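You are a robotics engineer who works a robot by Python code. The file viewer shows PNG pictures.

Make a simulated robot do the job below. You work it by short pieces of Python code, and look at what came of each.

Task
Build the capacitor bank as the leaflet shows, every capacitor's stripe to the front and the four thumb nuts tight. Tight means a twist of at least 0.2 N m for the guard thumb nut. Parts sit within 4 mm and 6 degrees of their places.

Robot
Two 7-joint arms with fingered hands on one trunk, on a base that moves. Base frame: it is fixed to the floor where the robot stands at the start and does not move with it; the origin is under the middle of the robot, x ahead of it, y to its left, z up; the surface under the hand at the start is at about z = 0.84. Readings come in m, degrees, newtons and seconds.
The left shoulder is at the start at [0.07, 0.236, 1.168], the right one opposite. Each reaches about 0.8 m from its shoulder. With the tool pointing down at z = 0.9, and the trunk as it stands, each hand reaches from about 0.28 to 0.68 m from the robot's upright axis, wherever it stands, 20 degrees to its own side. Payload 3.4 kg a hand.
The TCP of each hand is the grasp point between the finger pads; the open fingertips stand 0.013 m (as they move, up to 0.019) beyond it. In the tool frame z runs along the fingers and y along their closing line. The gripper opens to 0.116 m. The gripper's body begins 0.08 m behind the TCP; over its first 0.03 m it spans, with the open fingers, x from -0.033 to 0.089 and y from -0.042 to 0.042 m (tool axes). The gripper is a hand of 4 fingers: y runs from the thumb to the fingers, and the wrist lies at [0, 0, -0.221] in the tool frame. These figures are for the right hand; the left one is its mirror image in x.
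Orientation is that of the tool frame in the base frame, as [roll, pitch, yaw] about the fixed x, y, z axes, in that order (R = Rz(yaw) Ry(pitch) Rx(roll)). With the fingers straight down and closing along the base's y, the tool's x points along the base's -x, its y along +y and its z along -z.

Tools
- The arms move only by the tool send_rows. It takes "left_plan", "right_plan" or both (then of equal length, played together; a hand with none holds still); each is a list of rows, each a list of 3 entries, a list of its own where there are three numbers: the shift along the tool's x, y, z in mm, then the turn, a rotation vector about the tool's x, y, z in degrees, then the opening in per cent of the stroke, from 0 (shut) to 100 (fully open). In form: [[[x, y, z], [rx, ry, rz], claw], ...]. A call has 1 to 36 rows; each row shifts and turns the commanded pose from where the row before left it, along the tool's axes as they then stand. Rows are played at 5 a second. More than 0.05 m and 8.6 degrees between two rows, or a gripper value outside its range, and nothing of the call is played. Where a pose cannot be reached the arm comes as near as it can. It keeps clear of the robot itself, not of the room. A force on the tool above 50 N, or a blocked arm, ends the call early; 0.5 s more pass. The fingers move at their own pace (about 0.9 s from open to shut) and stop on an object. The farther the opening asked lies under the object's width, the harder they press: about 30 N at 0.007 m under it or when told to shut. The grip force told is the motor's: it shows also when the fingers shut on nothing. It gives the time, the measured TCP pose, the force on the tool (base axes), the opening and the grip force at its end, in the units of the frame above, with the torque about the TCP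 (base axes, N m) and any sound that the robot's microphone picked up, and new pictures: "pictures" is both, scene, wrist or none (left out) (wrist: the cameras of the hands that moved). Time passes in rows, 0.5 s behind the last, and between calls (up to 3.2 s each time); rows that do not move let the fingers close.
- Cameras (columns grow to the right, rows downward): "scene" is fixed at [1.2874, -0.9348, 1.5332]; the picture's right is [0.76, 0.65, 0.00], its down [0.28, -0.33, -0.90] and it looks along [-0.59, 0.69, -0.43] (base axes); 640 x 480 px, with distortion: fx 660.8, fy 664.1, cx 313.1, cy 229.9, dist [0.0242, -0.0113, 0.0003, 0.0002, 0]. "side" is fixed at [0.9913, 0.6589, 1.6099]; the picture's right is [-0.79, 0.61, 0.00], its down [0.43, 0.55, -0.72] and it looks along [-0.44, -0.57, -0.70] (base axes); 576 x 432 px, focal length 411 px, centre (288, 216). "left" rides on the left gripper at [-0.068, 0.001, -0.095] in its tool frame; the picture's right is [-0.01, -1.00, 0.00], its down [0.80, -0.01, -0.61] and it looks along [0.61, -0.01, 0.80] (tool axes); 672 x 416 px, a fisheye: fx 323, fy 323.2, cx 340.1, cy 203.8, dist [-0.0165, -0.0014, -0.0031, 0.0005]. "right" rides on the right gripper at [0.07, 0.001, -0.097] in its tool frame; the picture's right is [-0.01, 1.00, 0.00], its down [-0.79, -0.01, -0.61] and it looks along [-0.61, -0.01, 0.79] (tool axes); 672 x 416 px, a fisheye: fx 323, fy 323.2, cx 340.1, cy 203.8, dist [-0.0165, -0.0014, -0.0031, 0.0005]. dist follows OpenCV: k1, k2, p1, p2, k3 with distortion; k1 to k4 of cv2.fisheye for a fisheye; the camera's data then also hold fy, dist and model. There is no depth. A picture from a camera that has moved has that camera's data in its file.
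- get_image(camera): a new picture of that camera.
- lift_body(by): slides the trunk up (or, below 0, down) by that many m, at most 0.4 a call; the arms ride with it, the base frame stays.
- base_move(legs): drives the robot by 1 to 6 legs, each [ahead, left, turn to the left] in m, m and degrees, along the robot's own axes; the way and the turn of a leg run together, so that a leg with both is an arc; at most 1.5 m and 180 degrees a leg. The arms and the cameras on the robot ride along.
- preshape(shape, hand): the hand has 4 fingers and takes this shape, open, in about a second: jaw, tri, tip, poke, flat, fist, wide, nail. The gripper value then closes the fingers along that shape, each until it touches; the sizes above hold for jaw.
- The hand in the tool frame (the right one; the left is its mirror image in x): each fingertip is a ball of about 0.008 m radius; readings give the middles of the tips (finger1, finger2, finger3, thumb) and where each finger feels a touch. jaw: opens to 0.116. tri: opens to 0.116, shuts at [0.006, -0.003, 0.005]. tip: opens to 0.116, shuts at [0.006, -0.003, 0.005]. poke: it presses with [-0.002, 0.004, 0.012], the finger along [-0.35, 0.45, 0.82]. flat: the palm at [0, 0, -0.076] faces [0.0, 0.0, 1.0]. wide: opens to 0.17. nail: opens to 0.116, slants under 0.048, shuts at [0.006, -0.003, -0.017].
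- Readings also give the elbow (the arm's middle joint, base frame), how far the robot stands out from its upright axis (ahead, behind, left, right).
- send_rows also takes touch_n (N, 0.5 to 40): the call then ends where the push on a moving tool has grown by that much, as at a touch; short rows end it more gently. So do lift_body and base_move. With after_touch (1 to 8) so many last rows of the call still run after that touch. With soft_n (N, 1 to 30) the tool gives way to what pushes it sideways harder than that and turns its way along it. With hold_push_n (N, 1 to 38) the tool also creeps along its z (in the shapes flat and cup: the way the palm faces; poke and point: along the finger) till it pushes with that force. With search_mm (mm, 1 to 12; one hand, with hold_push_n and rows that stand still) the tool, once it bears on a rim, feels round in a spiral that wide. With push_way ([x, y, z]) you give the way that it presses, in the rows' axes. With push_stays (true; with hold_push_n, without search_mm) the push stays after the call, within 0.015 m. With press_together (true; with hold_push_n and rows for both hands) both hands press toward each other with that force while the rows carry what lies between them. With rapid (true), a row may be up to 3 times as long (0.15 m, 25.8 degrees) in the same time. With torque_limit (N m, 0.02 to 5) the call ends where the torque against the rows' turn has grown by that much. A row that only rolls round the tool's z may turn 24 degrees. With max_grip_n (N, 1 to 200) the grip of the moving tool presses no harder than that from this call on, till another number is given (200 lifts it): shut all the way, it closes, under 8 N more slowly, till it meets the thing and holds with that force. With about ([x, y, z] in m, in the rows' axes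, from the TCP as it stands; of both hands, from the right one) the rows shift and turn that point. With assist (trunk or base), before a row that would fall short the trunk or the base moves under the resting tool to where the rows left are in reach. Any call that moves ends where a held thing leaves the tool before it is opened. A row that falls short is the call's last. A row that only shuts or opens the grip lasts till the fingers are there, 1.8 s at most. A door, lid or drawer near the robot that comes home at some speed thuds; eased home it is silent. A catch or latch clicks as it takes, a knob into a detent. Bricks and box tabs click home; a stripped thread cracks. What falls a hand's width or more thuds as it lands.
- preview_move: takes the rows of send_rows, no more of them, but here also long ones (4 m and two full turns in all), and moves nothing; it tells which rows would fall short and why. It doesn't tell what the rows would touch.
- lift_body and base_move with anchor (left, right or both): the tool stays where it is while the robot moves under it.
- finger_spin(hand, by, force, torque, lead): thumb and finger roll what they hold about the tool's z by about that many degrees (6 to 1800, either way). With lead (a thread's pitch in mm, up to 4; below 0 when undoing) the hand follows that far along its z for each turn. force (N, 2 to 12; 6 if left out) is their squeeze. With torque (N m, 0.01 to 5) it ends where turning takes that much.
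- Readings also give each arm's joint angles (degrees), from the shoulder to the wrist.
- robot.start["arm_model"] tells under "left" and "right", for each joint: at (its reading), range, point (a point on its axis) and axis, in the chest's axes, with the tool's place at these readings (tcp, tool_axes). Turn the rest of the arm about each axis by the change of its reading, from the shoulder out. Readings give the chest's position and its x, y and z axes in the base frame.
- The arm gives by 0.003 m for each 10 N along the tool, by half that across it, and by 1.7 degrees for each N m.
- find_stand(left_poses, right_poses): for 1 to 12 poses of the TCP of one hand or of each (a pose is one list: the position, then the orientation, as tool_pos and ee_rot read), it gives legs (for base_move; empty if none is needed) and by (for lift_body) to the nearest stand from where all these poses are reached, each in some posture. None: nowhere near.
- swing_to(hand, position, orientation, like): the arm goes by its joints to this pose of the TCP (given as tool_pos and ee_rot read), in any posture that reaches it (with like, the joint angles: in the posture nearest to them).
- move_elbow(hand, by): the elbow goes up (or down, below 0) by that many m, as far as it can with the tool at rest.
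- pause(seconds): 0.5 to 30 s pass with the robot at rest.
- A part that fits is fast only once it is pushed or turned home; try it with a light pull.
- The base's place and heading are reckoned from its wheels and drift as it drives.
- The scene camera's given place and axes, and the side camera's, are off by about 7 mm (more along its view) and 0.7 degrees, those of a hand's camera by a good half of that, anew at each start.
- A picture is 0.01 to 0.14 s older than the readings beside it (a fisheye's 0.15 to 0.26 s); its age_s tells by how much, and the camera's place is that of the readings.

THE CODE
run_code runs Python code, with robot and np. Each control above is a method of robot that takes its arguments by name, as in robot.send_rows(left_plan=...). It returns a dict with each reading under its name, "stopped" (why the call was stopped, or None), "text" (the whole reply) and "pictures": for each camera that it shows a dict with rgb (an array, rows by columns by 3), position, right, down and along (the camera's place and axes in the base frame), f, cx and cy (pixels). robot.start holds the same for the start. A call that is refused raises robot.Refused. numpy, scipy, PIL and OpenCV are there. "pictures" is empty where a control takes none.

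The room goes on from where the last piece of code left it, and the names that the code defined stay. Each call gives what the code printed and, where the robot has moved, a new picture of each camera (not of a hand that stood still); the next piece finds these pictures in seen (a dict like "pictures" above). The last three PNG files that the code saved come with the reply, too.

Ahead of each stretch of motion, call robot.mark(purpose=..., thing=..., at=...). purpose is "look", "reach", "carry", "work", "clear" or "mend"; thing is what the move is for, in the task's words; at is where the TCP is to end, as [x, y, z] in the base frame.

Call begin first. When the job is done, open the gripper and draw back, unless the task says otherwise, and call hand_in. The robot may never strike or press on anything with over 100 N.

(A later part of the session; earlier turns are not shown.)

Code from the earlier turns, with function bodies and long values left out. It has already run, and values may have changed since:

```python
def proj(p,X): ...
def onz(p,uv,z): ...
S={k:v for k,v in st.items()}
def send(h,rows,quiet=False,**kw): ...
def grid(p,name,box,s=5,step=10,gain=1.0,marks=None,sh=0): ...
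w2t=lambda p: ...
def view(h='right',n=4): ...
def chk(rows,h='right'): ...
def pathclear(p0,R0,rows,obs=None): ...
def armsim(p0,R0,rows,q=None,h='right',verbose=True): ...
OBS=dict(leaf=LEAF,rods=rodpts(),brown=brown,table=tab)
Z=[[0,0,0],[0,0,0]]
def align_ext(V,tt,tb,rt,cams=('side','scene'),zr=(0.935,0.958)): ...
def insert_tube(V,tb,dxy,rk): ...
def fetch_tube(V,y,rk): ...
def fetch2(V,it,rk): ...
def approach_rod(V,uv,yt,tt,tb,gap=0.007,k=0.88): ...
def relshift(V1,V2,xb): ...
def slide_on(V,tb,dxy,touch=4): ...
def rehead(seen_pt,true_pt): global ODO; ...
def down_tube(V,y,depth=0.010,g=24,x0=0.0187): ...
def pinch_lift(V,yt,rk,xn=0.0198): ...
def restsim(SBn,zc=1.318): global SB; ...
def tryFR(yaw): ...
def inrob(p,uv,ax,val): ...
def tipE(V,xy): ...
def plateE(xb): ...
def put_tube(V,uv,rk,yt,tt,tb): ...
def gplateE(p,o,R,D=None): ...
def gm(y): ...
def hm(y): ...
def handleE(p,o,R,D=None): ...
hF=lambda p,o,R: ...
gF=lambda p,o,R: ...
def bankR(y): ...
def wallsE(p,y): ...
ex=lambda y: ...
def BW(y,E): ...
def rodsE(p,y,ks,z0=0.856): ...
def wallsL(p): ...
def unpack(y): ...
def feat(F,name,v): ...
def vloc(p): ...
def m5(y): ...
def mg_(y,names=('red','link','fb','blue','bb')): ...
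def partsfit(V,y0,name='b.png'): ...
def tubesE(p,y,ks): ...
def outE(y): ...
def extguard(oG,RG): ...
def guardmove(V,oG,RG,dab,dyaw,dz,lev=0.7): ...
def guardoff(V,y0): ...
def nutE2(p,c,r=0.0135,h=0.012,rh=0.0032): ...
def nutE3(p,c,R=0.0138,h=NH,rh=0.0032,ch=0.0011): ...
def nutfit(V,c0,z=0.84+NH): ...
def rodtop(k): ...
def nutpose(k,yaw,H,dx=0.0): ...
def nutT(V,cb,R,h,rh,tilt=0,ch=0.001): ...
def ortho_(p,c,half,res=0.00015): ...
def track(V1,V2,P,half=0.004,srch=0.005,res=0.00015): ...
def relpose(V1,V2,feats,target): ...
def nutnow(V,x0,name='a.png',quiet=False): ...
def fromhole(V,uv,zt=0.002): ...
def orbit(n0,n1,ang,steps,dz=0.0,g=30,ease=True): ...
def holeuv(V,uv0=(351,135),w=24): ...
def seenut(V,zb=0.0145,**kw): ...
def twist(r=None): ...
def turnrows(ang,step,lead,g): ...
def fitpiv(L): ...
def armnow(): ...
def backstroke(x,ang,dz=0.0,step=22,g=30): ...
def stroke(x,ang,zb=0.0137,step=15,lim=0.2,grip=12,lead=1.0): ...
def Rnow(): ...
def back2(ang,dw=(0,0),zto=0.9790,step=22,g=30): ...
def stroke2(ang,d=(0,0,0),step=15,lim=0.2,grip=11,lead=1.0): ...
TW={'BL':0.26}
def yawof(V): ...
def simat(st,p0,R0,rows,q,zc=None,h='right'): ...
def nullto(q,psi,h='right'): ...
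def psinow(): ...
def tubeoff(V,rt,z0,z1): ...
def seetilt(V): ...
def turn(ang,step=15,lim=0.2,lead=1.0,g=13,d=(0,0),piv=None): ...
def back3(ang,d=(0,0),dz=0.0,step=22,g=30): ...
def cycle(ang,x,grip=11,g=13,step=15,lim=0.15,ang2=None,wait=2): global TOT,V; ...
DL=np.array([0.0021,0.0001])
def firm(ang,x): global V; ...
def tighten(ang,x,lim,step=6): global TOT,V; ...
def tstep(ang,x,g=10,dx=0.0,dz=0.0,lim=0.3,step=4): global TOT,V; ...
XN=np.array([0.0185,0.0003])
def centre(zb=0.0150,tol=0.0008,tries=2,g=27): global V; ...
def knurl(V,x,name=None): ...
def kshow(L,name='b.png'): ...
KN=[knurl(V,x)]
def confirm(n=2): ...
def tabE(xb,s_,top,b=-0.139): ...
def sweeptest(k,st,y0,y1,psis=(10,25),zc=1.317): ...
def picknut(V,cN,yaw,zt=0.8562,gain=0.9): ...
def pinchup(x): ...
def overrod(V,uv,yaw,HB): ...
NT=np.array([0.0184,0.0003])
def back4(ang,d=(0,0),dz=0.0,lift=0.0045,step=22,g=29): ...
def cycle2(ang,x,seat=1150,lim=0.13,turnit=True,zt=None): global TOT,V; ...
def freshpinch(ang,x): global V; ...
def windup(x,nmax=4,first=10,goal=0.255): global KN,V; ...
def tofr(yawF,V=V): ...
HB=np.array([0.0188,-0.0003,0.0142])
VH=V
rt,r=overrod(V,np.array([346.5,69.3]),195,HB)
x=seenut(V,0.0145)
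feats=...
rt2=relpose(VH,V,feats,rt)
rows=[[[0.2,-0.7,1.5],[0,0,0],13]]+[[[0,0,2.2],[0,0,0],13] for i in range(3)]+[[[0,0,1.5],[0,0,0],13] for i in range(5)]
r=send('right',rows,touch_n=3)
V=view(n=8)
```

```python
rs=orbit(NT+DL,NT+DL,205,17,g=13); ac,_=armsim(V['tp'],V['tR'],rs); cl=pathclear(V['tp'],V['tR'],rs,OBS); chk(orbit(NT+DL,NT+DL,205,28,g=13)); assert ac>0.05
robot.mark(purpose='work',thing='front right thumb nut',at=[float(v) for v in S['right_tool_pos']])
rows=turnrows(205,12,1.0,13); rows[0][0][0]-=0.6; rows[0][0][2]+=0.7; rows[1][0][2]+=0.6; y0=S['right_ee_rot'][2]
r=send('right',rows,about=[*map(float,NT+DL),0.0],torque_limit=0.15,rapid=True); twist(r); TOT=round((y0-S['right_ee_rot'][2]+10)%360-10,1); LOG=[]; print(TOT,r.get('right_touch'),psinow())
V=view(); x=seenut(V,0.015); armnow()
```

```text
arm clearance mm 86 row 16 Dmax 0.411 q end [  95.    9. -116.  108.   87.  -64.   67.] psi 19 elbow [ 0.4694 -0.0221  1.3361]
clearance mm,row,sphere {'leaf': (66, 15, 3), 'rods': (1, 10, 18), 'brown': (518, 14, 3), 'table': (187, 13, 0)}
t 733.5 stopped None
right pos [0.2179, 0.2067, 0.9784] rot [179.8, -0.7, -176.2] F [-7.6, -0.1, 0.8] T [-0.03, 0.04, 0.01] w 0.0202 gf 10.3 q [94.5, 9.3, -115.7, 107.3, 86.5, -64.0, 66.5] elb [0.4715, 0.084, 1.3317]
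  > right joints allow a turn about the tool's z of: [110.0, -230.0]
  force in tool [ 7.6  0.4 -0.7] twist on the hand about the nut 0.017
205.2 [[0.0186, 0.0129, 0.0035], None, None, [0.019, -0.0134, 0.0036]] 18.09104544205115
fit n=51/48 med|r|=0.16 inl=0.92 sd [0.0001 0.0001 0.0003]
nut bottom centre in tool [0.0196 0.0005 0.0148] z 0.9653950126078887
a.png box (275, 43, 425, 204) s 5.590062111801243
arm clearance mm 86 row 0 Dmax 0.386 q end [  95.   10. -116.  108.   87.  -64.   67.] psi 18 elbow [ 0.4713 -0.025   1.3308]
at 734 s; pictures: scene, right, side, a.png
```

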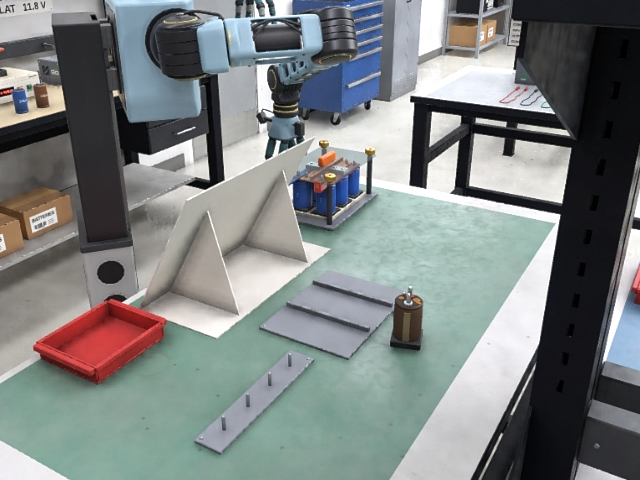

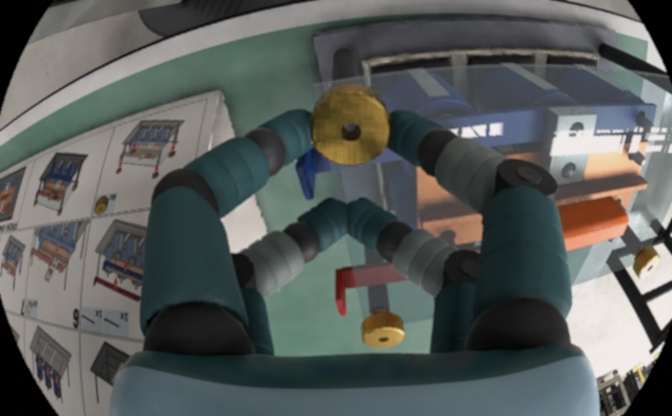

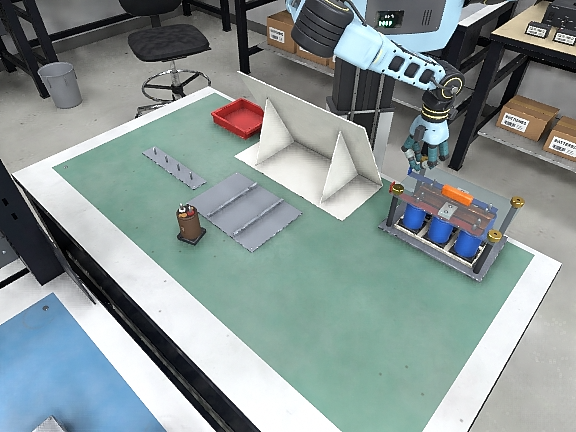

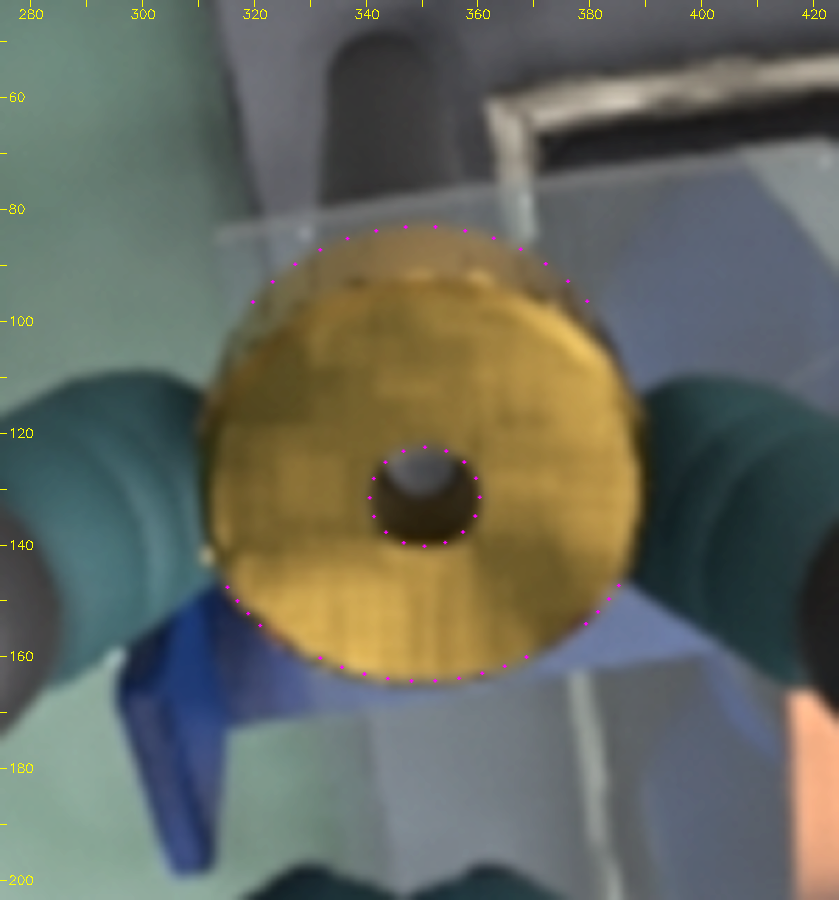

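```python
DL=np.array([0.0014,0.0001])
xx=x.copy(); xx[0]=NT[0]+0.0032
r,x=cycle2(205,xx); print(LOG[-2][2],x,psinow()); armnow()
```

```text
back None [0.1809, 0.1974, 0.9764] [-179.8, 0.0, 28.9] [1.1, -1.0, -0.8] q [93.3, 2.0, -115.5, 105.4, 86.1, -64.4, -132.8] None
fit n=51/48 med|r|=0.13 inl=0.94 sd [0.0001 0.0001 0.0003]
nut bottom centre in tool [0.017  0.0002 0.0133] z 0.9653369569876907
  pinch [-0.6 -0.1 -0.5] gf 10.3 [0.1807, 0.197, 0.9769] [0.0193, 0.0193, 0.004] [0.0174, -0.0184, 0.0041] [[0.0175, 0.0129, 0.0044], None, None, [0.019, -0.0142, 0.0035]]
  force in tool [ 0.1 -0.8 -0.3] twist on the hand about the nut 0.026
  turned 205.4 None [0.2159, 0.2056, 0.9769] F [-3.5, 0.1, 0.4] T [0.0, 0.01, 0.07] q [90.2, 9.9, -112.8, 106.6, 83.1, -67.8, 67.2] [[0.018, 0.0143, 0.004], None, None, [0.0187, -0.0123, 0.0046]]
  force in tool [ 3.5  0.3 -0.4] twist on the hand about the nut 0.076
TOT 410.6
fit n=51/48 med|r|=0.24 inl=0.78 sd [0.0002 0.0001 0.0004]
nut bottom centre in tool [0.0177 0.0009 0.0135] z 0.9655610941267514
a.png box (276, 49, 426, 210) s 5.590062111801243
[0.017  0.0002 0.0133] [0.0177 0.0009 0.0135] 13.234397323600792
arm clearance mm 89 row 0 Dmax 0.390 q end [  91.   10. -113.  107.   84.  -68.   67.] psi 13 elbow [ 0.4725 -0.0258  1.3149]
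at 742 s; pictures: scene, side, a.png
```

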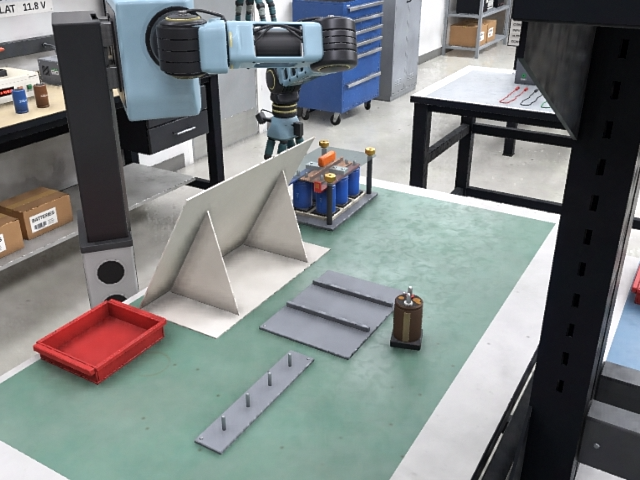

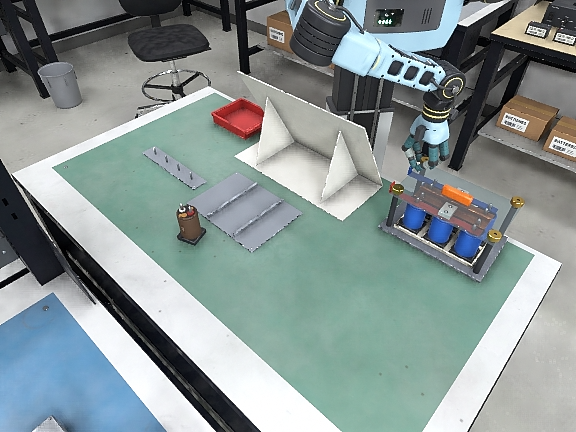

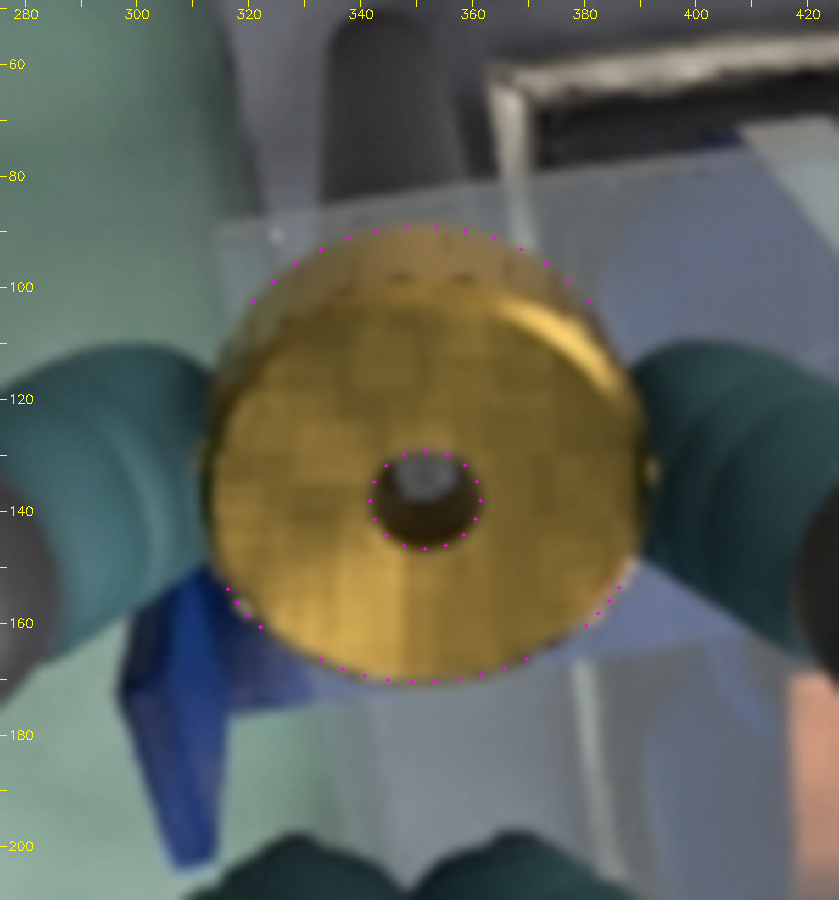

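```python
for k in range(2):
    rs=orbit(NT+DL,NT+DL,-205,12,g=29)+orbit(NT+DL,NT+DL,205,15,g=13); ac,_=armsim(V['tp'],V['tR'],rs)
    if ac<0.05: print('elbow low'); break
    r,x=cycle2(205,x); print(LOG[-2][2],x,psinow())
    if r['stopped'] or np.linalg.norm(S['right_ft_force'])>9: break
```

```text
arm clearance mm 89 row 26 Dmax 0.414 q end [  91.   10. -113.  107.   84.  -68.   67.] psi 13 elbow [ 0.4723 -0.0256  1.3155]
back None [0.1809, 0.1956, 0.9808] [179.9, 0.1, 28.6] [0.7, 0.5, -0.7] q [92.5, 2.5, -114.6, 105.7, 85.5, -65.6, -132.3] None
fit n=49/48 med|r|=0.11 inl=0.98 sd [0.0001 0.0001 0.0003]
nut bottom centre in tool [ 0.0174 -0.001   0.0164] z 0.9653649901245026
  pinch [-0.5 -0.6  0.7] gf 11.1 [0.1796, 0.1953, 0.9801] [0.0191, 0.0178, 0.0036] [0.019, -0.0185, 0.0052] [[0.019, 0.0134, 0.0042], None, None, [0.02, -0.0135, 0.0039]]
  force in tool [-0.4 -0.2 -0.1] twist on the hand about the nut 0.026
  turned 205.3 None [0.2176, 0.207, 0.9794] F [3.2, 1.1, 0.6] T [-0.01, 0.0, -0.02] q [91.1, 10.1, -112.4, 107.4, 83.6, -68.2, 67.6] [[0.0202, 0.0148, 0.0049], None, None, [0.0202, -0.0131, 0.0048]]
  force in tool [-3.3  0.9 -0.6] twist on the hand about the nut -0.003
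TOT 615.9000000000001
fit n=51/48 med|r|=0.17 inl=0.92 sd [0.0001 0.0001 0.0003]
nut bottom centre in tool [0.0189 0.0006 0.0162] z 0.9640478557796323
a.png box (275, 43, 424, 203) s 5.625
[ 0.0174 -0.001   0.0164] [0.0189 0.0006 0.0162] 13.51312195268891
arm clearance mm 88 row 26 Dmax 0.411 q end [  91.   10. -112.  108.   84.  -68.   68.] psi 14 elbow [ 0.4757 -0.0258  1.3151]
back None [0.1797, 0.1964, 0.9776] [-179.8, 0.1, 28.8] [0.2, 0.1, 0.2] q [92.1, 2.7, -114.1, 105.8, 85.1, -66.1, -132.5] None
fit n=50/48 med|r|=0.20 inl=0.98 sd [0.0001 0.0001 0.0003]
nut bottom centre in tool [0.0186 0.0002 0.015 ] z 0.9632809755416605
  pinch [ 0.1 -0.1  0.1] gf 11.0 [0.179, 0.1953, 0.9775] [0.0193, 0.0194, 0.0035] [0.0186, -0.0184, 0.0039] [[0.0198, 0.0137, 0.0037], None, None, [0.019, -0.0132, 0.0043]]
  force in tool [-1.7  0.9 -0.3] twist on the hand about the nut 0.016
  turned 204.8 None [0.2177, 0.2067, 0.9779] F [0.9, -0.1, -0.1] T [0.01, 0.0, 0.02] q [87.4, 10.9, -109.5, 106.5, 81.4, -71.7, 66.2] [[0.0187, 0.0126, 0.005], None, None, [0.0182, -0.0137, 0.0036]]
  force in tool [-0.9 -0.2  0.1] twist on the hand about the nut 0.017
TOT 820.7
fit n=51/48 med|r|=0.18 inl=0.96 sd [0.0001 0.0001 0.0003]
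nut bottom centre in tool [0.0184 0.0001 0.0153] z 0.9637367066765367
a.png box (274, 45, 423, 206) s 5.590062111801243
[0.0186 0.0002 0.015 ] [0.0184 0.0001 0.0153] 9.204766595470442
at 759 s; pictures: scene, side, a.png
```

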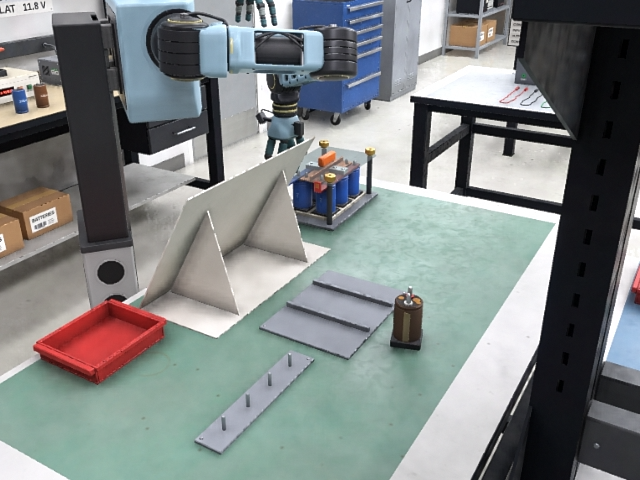

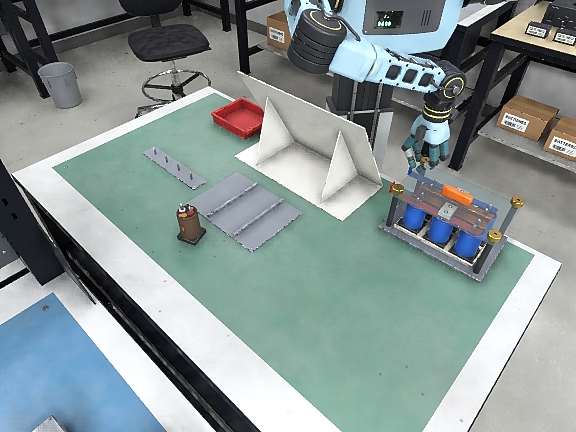

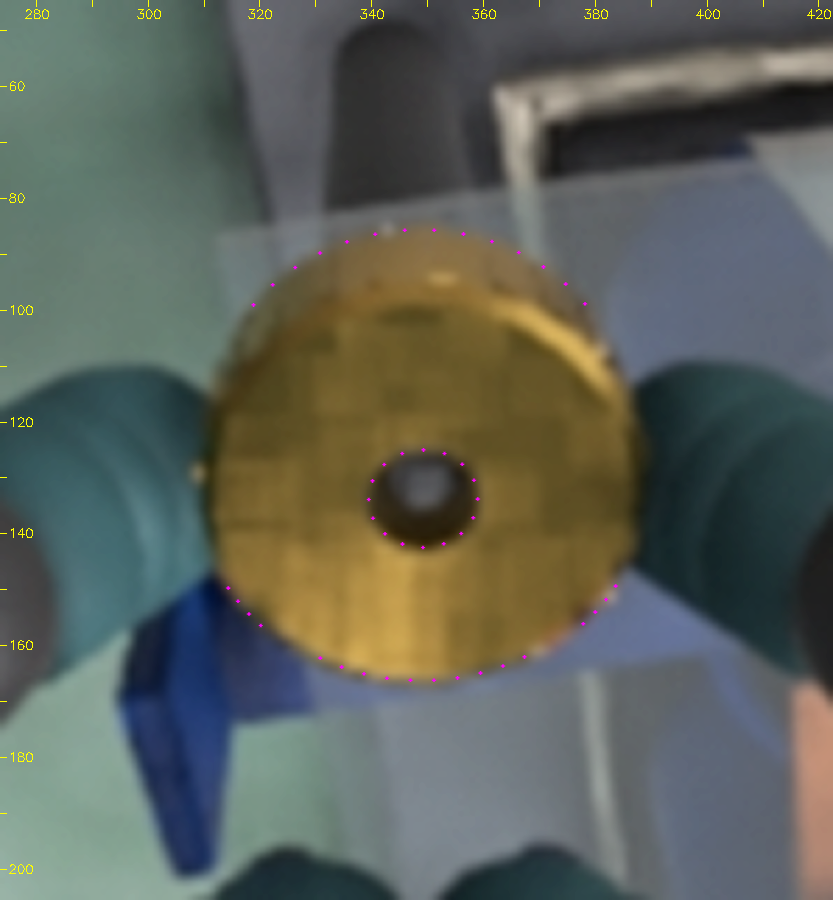

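```python
rs=orbit(NT+DL,NT+DL,-205,12,g=29)+orbit(NT+DL,NT+DL,205,15,g=13); ac,_=armsim(V['tp'],V['tR'],rs); assert ac>0.05
r,x=cycle2(205,x,seat=1050,lim=0.11); print(LOG[-2][2],x,psinow())
```

```text
arm clearance mm 89 row 26 Dmax 0.414 q end [  88.   11. -109.  107.   82.  -72.   67.] psi 9 elbow [ 0.4769 -0.0285  1.2997]
back None [0.1782, 0.1962, 0.9767] [-180.0, 0.3, 28.9] [0.2, -0.9, 0.1] q [90.0, 2.8, -113.5, 104.8, 83.7, -67.1, -133.0] None
fit n=51/48 med|r|=0.17 inl=0.94 sd [0.0001 0.0001 0.0003]
nut bottom centre in tool [0.0192 0.001  0.0153] z 0.9633883800831524
  pinch [ 0.4  0.3 -0.1] gf 11.5 [0.1783, 0.1961, 0.9766] [0.0192, 0.0185, 0.0044] [0.0181, -0.0182, 0.0041] [[0.0179, 0.0144, 0.0041], None, None, [0.019, -0.0113, 0.0041]]
  force in tool [-0.1  1.2 -0.2] twist on the hand about the nut 0.042
  turned 205.0 None [0.2167, 0.2064, 0.9763] F [1.8, -1.0, 0.4] T [-0.03, -0.01, 0.09] q [82.9, 12.4, -106.7, 106.4, 77.6, -74.2, 65.5] [[0.0179, 0.0132, 0.0045], None, None, [0.0174, -0.0134, 0.004]]
  force in tool [-1.7 -1.1 -0.4] twist on the hand about the nut 0.069
TOT 1025.7
fit n=50/48 med|r|=0.24 inl=0.90 sd [0.0002 0.0001 0.0004]
nut bottom centre in tool [0.0188 0.0005 0.0154] z 0.962579830902427
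a.png box (275, 44, 424, 205) s 5.590062111801243
[0.0192 0.001  0.0153] [0.0188 0.0005 0.0154] 4.351339994444853
at 767 s; pictures: scene, side, a.png
```

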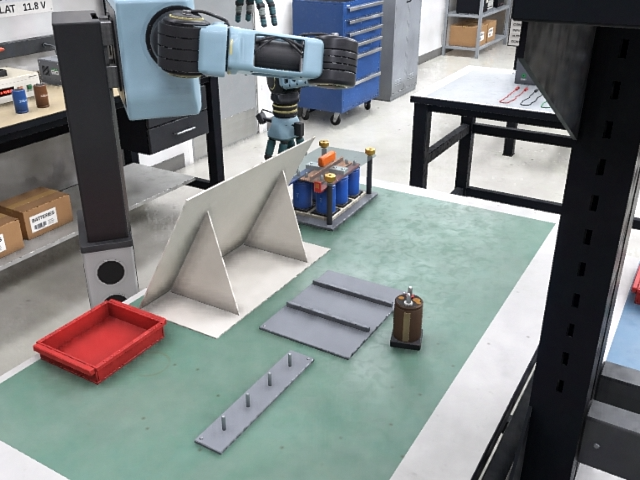

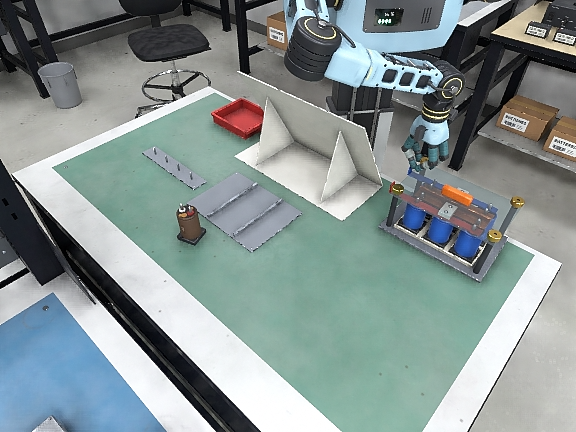

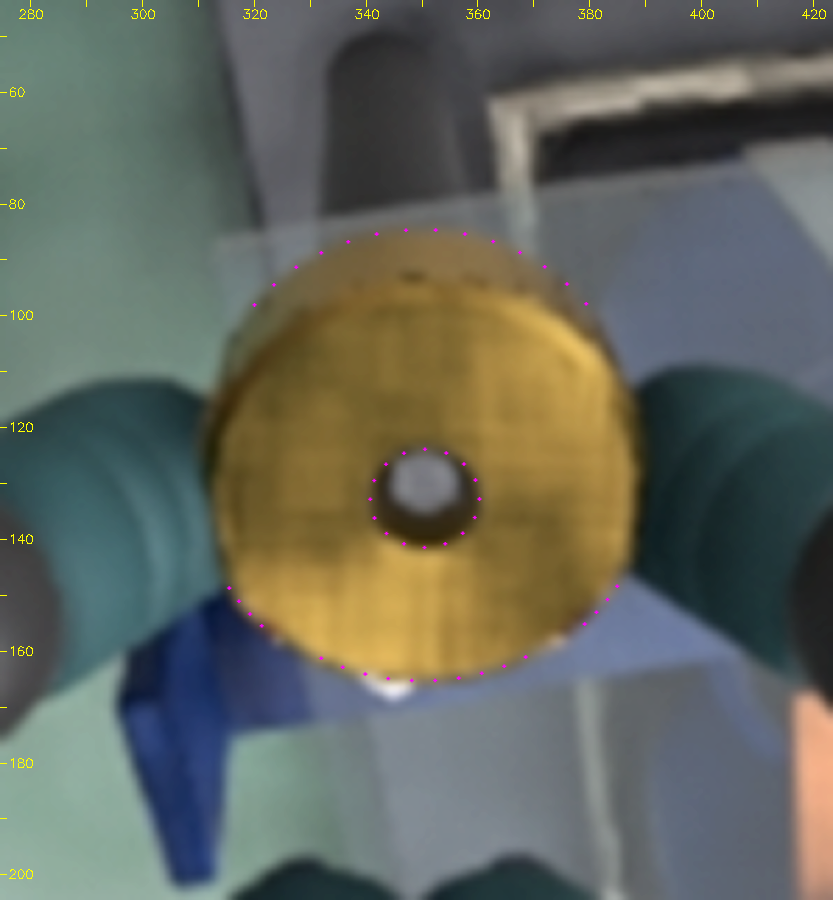

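```python
rs=orbit(NT+DL,NT+DL,-150,9,g=29)+orbit(NT+DL,NT+DL,150,12,g=13); ac,_=armsim(V['tp'],V['tR'],rs); assert ac>0.05
x=freshpinch(150,x); print(x,psinow())
if abs(x[0]-0.0183)<0.0009 and S['right_fingertips'][0][1]-S['right_fingertips'][3][1]>0.035:
    r=send('right',[Z+[5]]*3,max_grip_n=30,quiet=True); print(S['right_grip_force'],S['right_fingertips'],r.get('right_touch')); twist(r)
    V=view(); x=seenut(V,0.015); print(x)
    x=windup(x,nmax=1); print(x)
```

```text
arm clearance mm 82 row 20 Dmax 0.415 q end [  83.   12. -107.  107.   78.  -74.   66.] psi 5 elbow [ 0.48   -0.0359  1.2858]
back None [0.1814, 0.2157, 0.9799] [179.9, 0.5, -26.2] [0.0, -0.2, 1.1] q [87.5, 3.3, -110.0, 101.2, 83.1, -70.3, -81.8] None
fit n=51/48 med|r|=0.17 inl=0.96 sd [0.0001 0.0001 0.0003]
nut bottom centre in tool [0.0182 0.0019 0.0176] z 0.962986541945952
[-0.24    1.3737  1.2   ]
11.0 [[0.0188, 0.0184, 0.004], [-0.0183, 0.0063, 0.0011], [-0.0193, -0.0063, 0.0003], [0.0177, -0.0189, 0.0036]] [[0.0186, 0.0122, 0.0035], None, None, [0.0178, -0.0145, 0.0038]]
  force in tool [ 0.   0.9 -0.4] twist on the hand about the nut -0.034
fit n=51/48 med|r|=0.19 inl=0.78 sd [0.0001 0.0001 0.0003]
nut bottom centre in tool [ 0.0179 -0.0005  0.0164] z 0.963470239793865
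a.png box (273, 46, 421, 205) s 5.660377358490566
[ 0.0179 -0.0005  0.0164] 10.205073889575281
30.1 [[0.0185, 0.0171, 0.0038], [-0.0189, 0.0032, -0.0005], [-0.0195, -0.0046, -0.0005], [0.019, -0.0182, 0.0028]] [[0.0181, 0.0125, 0.0037], None, None, [0.0189, -0.0138, 0.0024]]
  force in tool [-0.5  0.6  0.1] twist on the hand about the nut 0.021
fit n=51/48 med|r|=0.19 inl=0.84 sd [0.0001 0.0001 0.0003]
nut bottom centre in tool [ 0.0179 -0.0001  0.0164] z 0.9632014931886298
a.png box (274, 46, 422, 205) s 5.660377358490566
[ 0.0179 -0.0001  0.0164]
  turned 9.9 1036 None [0.1812, 0.2172, 0.9782] T [-0.05, 0.0, 0.13] q7 -71.9 gf 30.0 tips [0.0185, 0.0171, 0.0038] [0.019, -0.0182, 0.0028] [[0.018, 0.0129, 0.0051], None, None, [0.0181, -0.0147, 0.0033]]
  force in tool [ 0.5 -2.5 -1. ] twist on the hand about the nut 0.084
fit n=51/48 med|r|=0.22 inl=0.94 sd [0.0001 0.0001 0.0004]
nut bottom centre in tool [ 0.0183 -0.0003  0.0162] z 0.9636782780386828
a.png box (273, 45, 422, 205) s 5.625
[ 0.0183 -0.0003  0.0162]
at 774 s; pictures: scene, right, side, a.png, b.png
```

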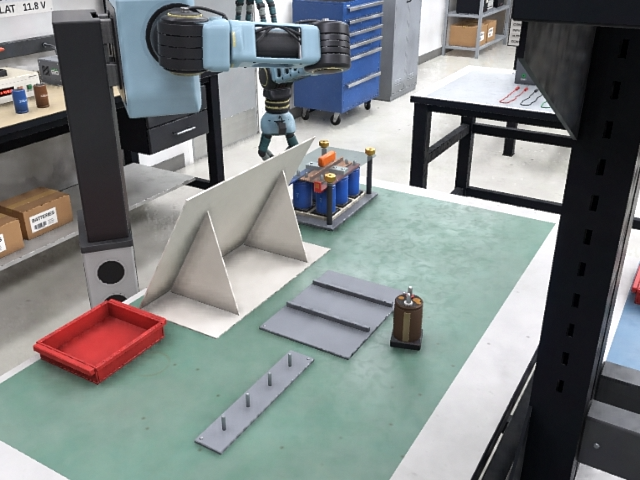

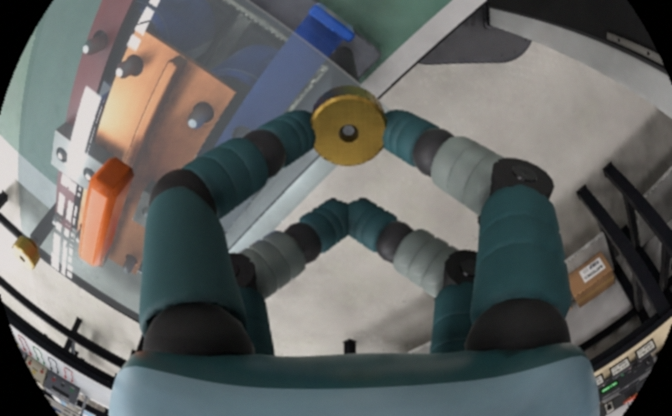

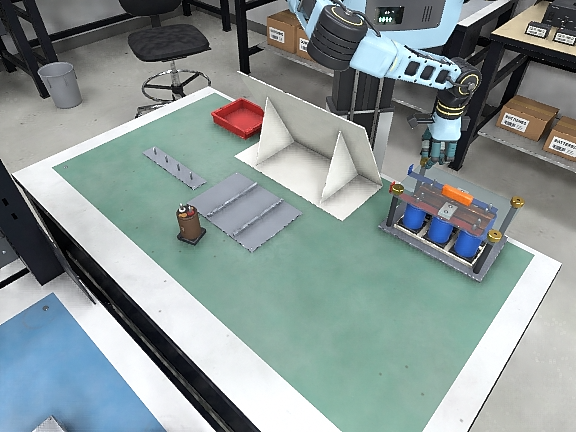

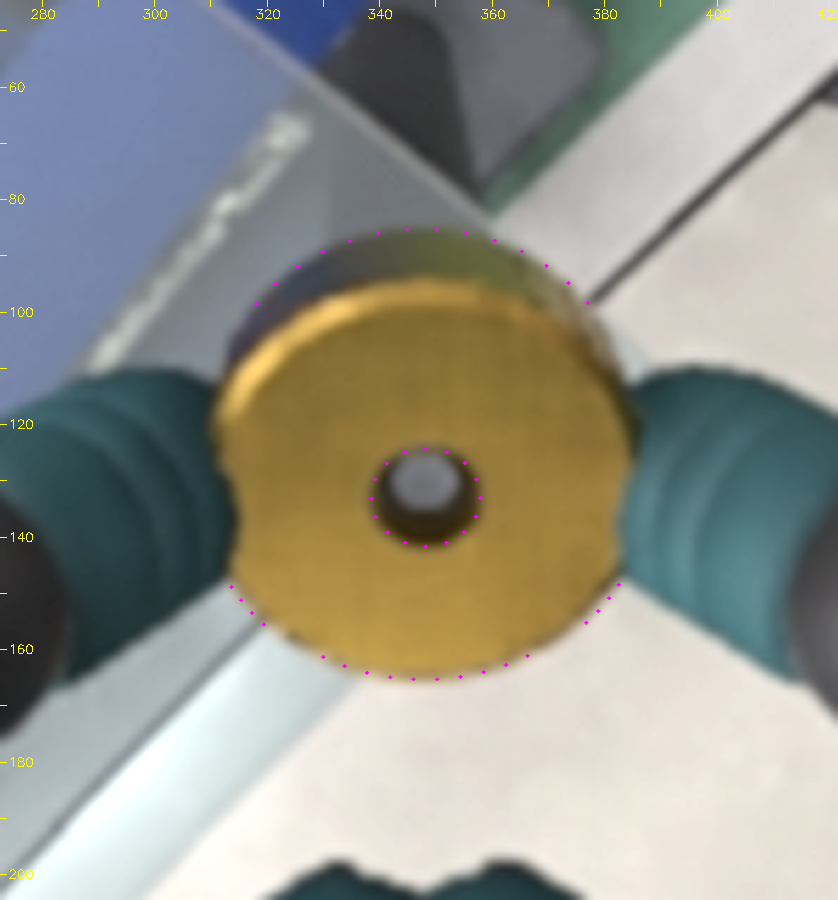

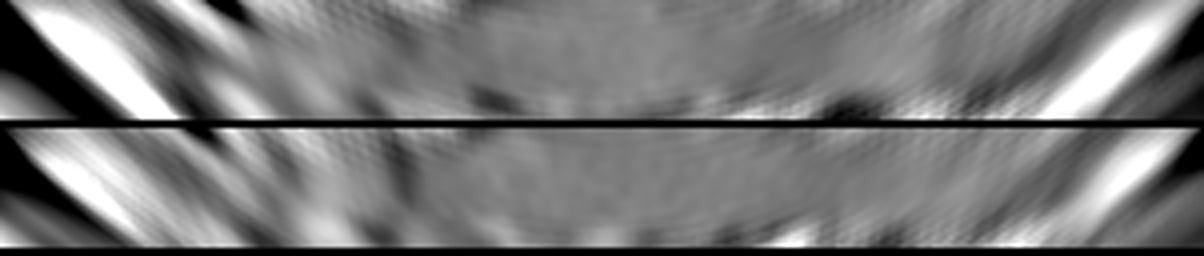

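```python
r,x=tstep(7.5,x,g=5,dx=0.0,dz=0.4,step=2.5); print(x)
if r['twist']<0.25 and abs(x[0]-XN[0])<0.0015 and np.linalg.norm(S['right_ft_force'])<8:
    x=windup(x,nmax=1,first=7.5); print(x)
```

```text
turned 7.6 1043 None [0.182, 0.2194, 0.9789] T [-0.02, 0.01, 0.1] q7 -65.2 gf 29.9 tips [0.0185, 0.0171, 0.0038] [0.019, -0.0182, 0.0028] [[0.0182, 0.0127, 0.0037], None, None, [0.0194, -0.0129, 0.0024]]
  force in tool [ 0.8 -1.6 -0. ] twist on the hand about the nut 0.070
fit n=51/48 med|r|=0.20 inl=0.92 sd [0.0001 0.0001 0.0003]
nut bottom centre in tool [ 0.0183 -0.0003  0.0159] z 0.9630665578034756
a.png box (273, 45, 422, 205) s 5.625
[ 0.0183 -0.0003  0.0159]
  turned 7.4 1051 None [0.1845, 0.2201, 0.9759] T [-0.04, 0.01, 0.05] q7 -58.6 gf 30.1 tips [0.0185, 0.0171, 0.0038] [0.019, -0.0182, 0.0028] [[0.0178, 0.0136, 0.004], None, None, [0.019, -0.0126, 0.0031]]
  force in tool [-2.   0.9 -0.5] twist on the hand about the nut 0.067
fit n=51/48 med|r|=0.25 inl=0.82 sd [0.0002 0.0001 0.0004]
nut bottom centre in tool [ 0.0179 -0.0002  0.016 ] z 0.9639731701284177
a.png box (273, 46, 422, 206) s 5.625
[ 0.0179 -0.0002  0.016 ]
at 776 s; pictures: scene, right, side, a.png, b.png
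```

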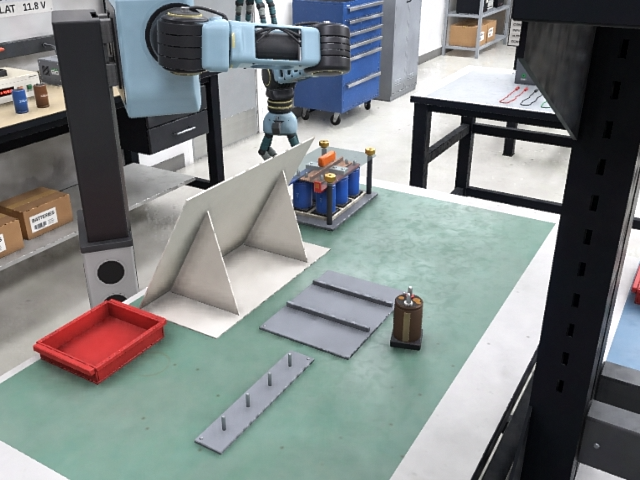

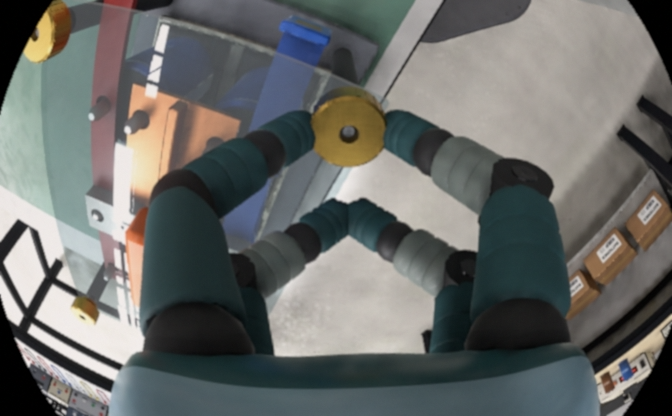

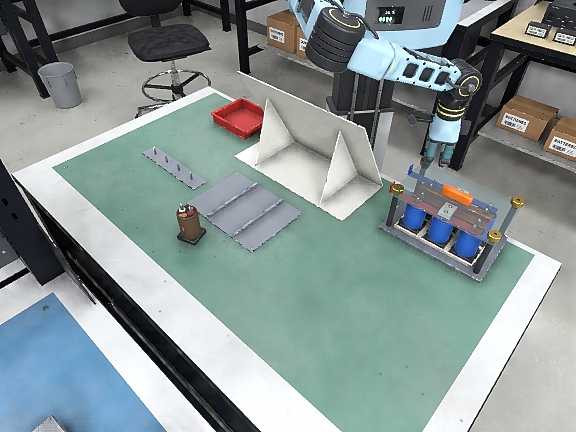

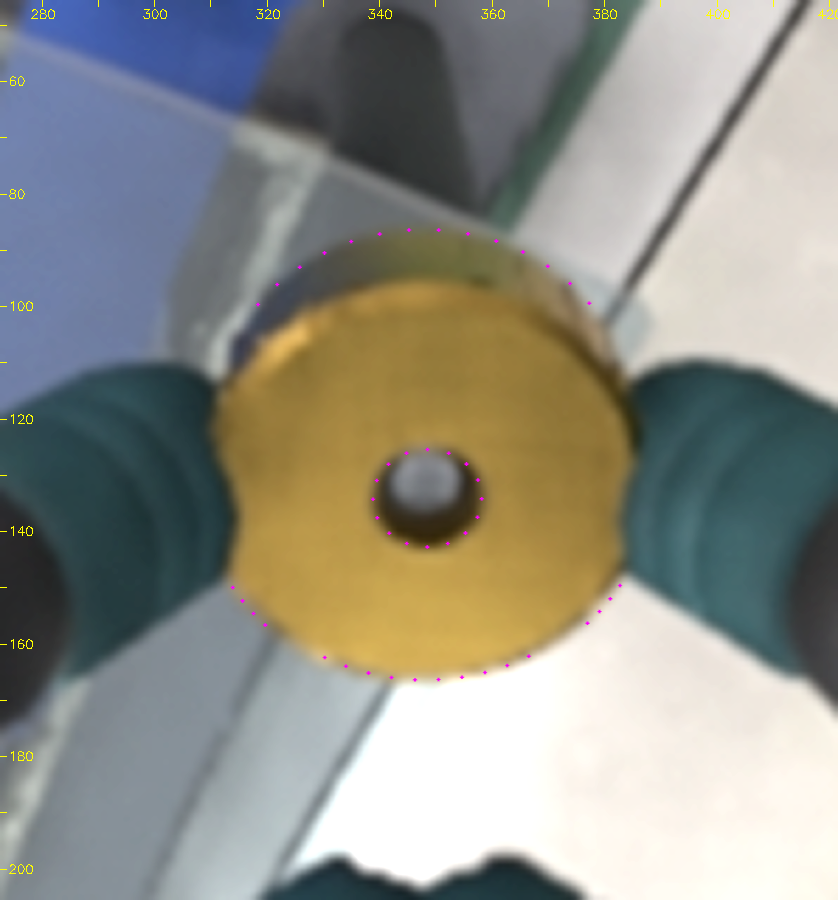

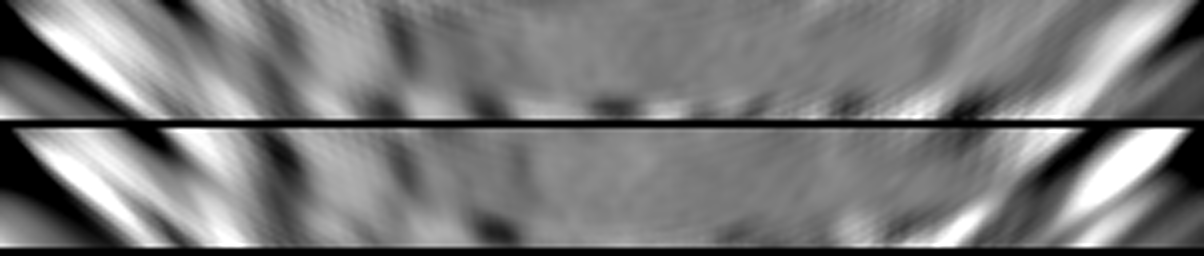

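```python
def windon(x,nmax=5,tw=0.07,goal=0.25):
    global KN
    KN=[knurl(V,x)]
    for k in range(nmax):
        if abs(x[0]-XN[0])>0.0018 or S['right_fingertips'][0][1]-S['right_fingertips'][3][1]<0.033 or np.linalg.norm(S['right_ft_force'])>8: print('stop: check'); break
        F=Rnow().inv().apply(S['right_ft_force']); dx=float(np.clip(F[0]*0.12+(x[0]-XN[0])*500,-0.8,0.8))
        ang=24 if tw<0.11 else 14 if tw<0.17 else 7.5
        r,x=tstep(ang,x,g=5,dx=dx,dz=ang/360,step=6 if tw<0.11 else 3.5 if tw<0.17 else 2.5,lim=0.2); KN.append(knurl(V,x)); tw=r['twist']
        if tw>goal or r['stopped']: break
    kshow(KN); return x,tw
x,tw=windon(x,4); print(x,tw,psinow(),yawof(V)-11.3)
```

```text
turned 24.0 1075 None [0.1917, 0.2255, 0.9789] T [0.0, 0.04, 0.05] q7 -35.7 gf 30.0 tips [0.0185, 0.0171, 0.0038] [0.019, -0.0182, 0.0028] [[0.0177, 0.0134, 0.0043], None, None, [0.0189, -0.0127, 0.0029]]
  force in tool [-2.6 -0.5 -1.2] twist on the hand about the nut 0.041
fit n=51/48 med|r|=0.17 inl=0.90 sd [0.0001 0.0001 0.0003]
nut bottom centre in tool [ 0.0176 -0.0003  0.0167] z 0.9615315714454878
a.png box (273, 46, 422, 206) s 5.625
  turned 23.8 1098 None [0.2, 0.2241, 0.9783] T [-0.04, 0.03, 0.07] q7 -12.9 gf 29.5 tips [0.0185, 0.0171, 0.0038] [0.019, -0.0182, 0.0028] [[0.0183, 0.0123, 0.0041], None, None, [0.0195, -0.014, 0.0027]]
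  force in tool [-1.5 -0.8 -1.2] twist on the hand about the nut 0.056
fit n=50/48 med|r|=0.15 inl=0.82 sd [0.0002 0.0001 0.0003]
nut bottom centre in tool [ 0.0178 -0.0004  0.0165] z 0.9627521916931736
a.png box (273, 46, 422, 205) s 5.660377358490566
  turned 24.1 1122 None [0.208, 0.2223, 0.9774] T [0.03, -0.03, 0.18] q7 10.8 gf 29.9 tips [0.0185, 0.0171, 0.0038] [0.0177, -0.0176, 0.0032] [[0.0183, 0.0137, 0.0043], None, None, [0.018, -0.0144, 0.003]]
  force in tool [ 1.9 -1.7 -0.2] twist on the hand about the nut 0.149
fit n=50/48 med|r|=0.23 inl=0.68 sd [0.0002 0.0001 0.0004]
nut bottom centre in tool [ 0.0177 -0.0005  0.0167] z 0.9628976976822101
a.png box (273, 46, 421, 206) s 5.625
  turned 13.6 1136 None [0.211, 0.2192, 0.9759] T [-0.01, -0.01, 0.24] q7 24.4 gf 30.7 tips [0.0185, 0.0171, 0.0038] [0.0177, -0.0176, 0.0032] [[0.0177, 0.012, 0.0032], None, None, [0.0187, -0.0139, 0.0033]]
  force in tool [ 1.4 -2.4 -1.5] twist on the hand about the nut 0.196
fit n=51/48 med|r|=0.15 inl=0.82 sd [0.0001 0.0001 0.0003]
nut bottom centre in tool [ 0.0176 -0.0007  0.0168] z 0.9627685070660652
a.png box (272, 46, 421, 206) s 5.625
[ 0.0176 -0.0007  0.0168] 0.19617788154615745 5.507943132778253 29.67770629300234
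at 782 s; pictures: scene, right, side, a.png, b.png
```

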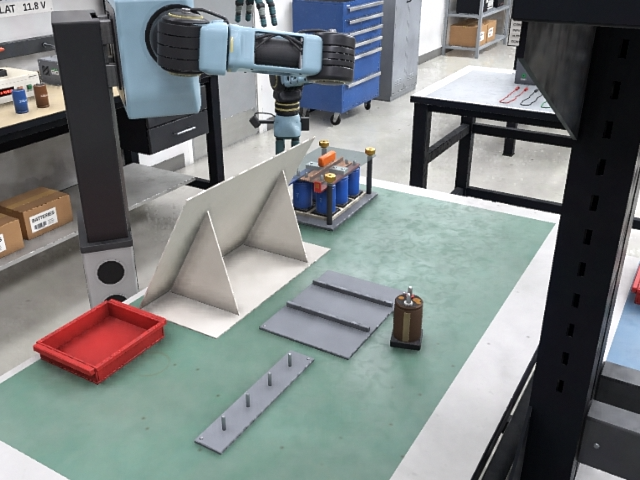

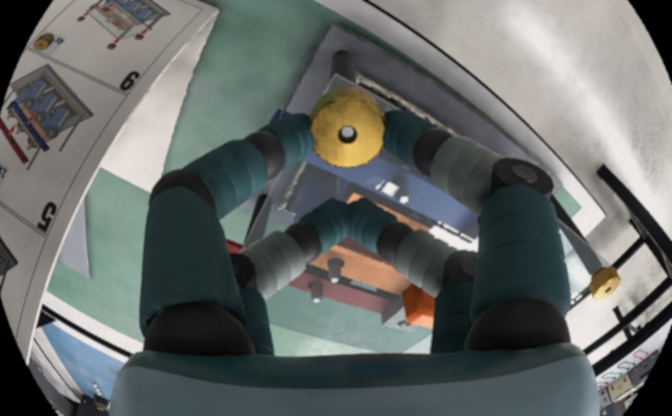

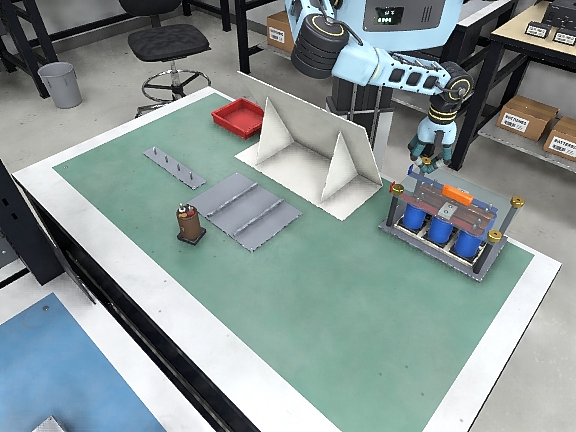

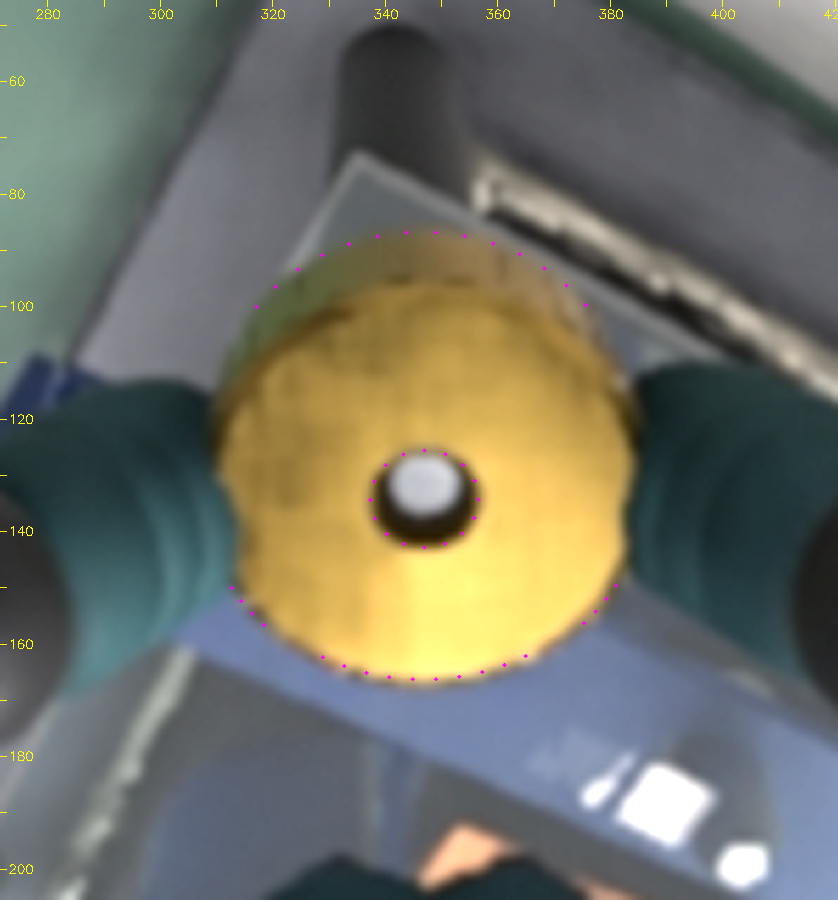

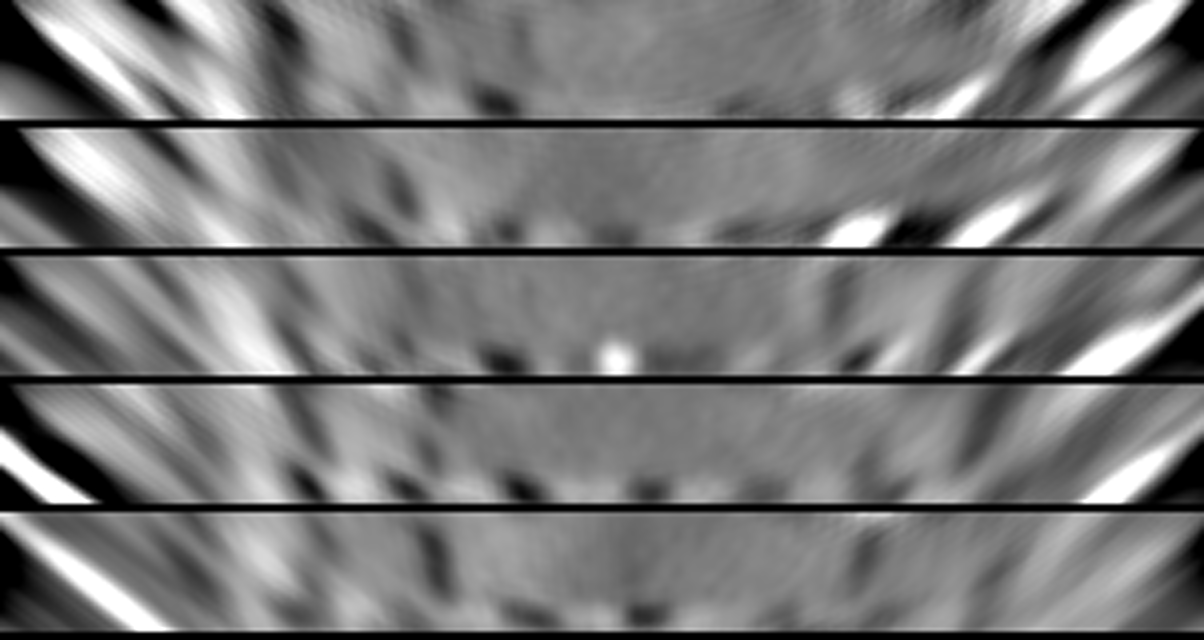

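```python
KN=[knurl(V,x)]
r,x=tstep(10,x,g=5,dx=0.0,dz=0.3,step=2.5,lim=0.2); KN.append(knurl(V,x)); print(x)
if r['twist']<0.26 and abs(x[0]-XN[0])<0.0018 and np.linalg.norm(S['right_ft_force'])<8:
    r,x=tstep(7,x,g=5,dx=0.0,step=2.4,lim=0.2); KN.append(knurl(V,x)); print(x)
kshow(KN); TW['FR']=confirm(2)
```

```text
turned 10.2 1146 None [0.2137, 0.2169, 0.9786] T [-0.02, 0.01, 0.23] q7 34.7 gf 29.6 tips [0.0185, 0.0171, 0.0038] [0.0177, -0.0176, 0.0032] [[0.0183, 0.012, 0.004], None, None, [0.0182, -0.014, 0.0033]]
  force in tool [ 1.7 -2.5 -0.9] twist on the hand about the nut 0.185
fit n=51/48 med|r|=0.19 inl=0.92 sd [0.0001 0.0001 0.0003]
nut bottom centre in tool [ 0.0176 -0.0008  0.0166] z 0.9632802583435031
a.png box (272, 46, 420, 206) s 5.625
[ 0.0176 -0.0008  0.0166]
  turned 6.9 1153 None [0.2139, 0.2157, 0.977] T [0.0, 0.05, 0.29] q7 41.4 gf 29.7 tips [0.0185, 0.0171, 0.0038] [0.017, -0.0189, 0.004] [[0.0176, 0.012, 0.0044], None, None, [0.0178, -0.0139, 0.0045]]
  force in tool [-0.5 -3.  -1.8] twist on the hand about the nut 0.234
fit n=51/48 med|r|=0.14 inl=0.96 sd [0.0001 0.0001 0.0003]
nut bottom centre in tool [ 0.0173 -0.001   0.0165] z 0.9620168981777494
a.png box (271, 47, 420, 207) s 5.625
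[ 0.0173 -0.001   0.0165]
  force in tool [-0.8 -3.2 -2.1] twist on the hand about the nut 0.222
  force in tool [-0.7 -3.3 -1.4] twist on the hand about the nut 0.259
mean twist 0.2404369691992473 [[0.0187, 0.0125, 0.004], None, None, [0.0182, -0.0135, 0.0043]] []
at 786 s; pictures: scene, right, side, a.png, b.png
```

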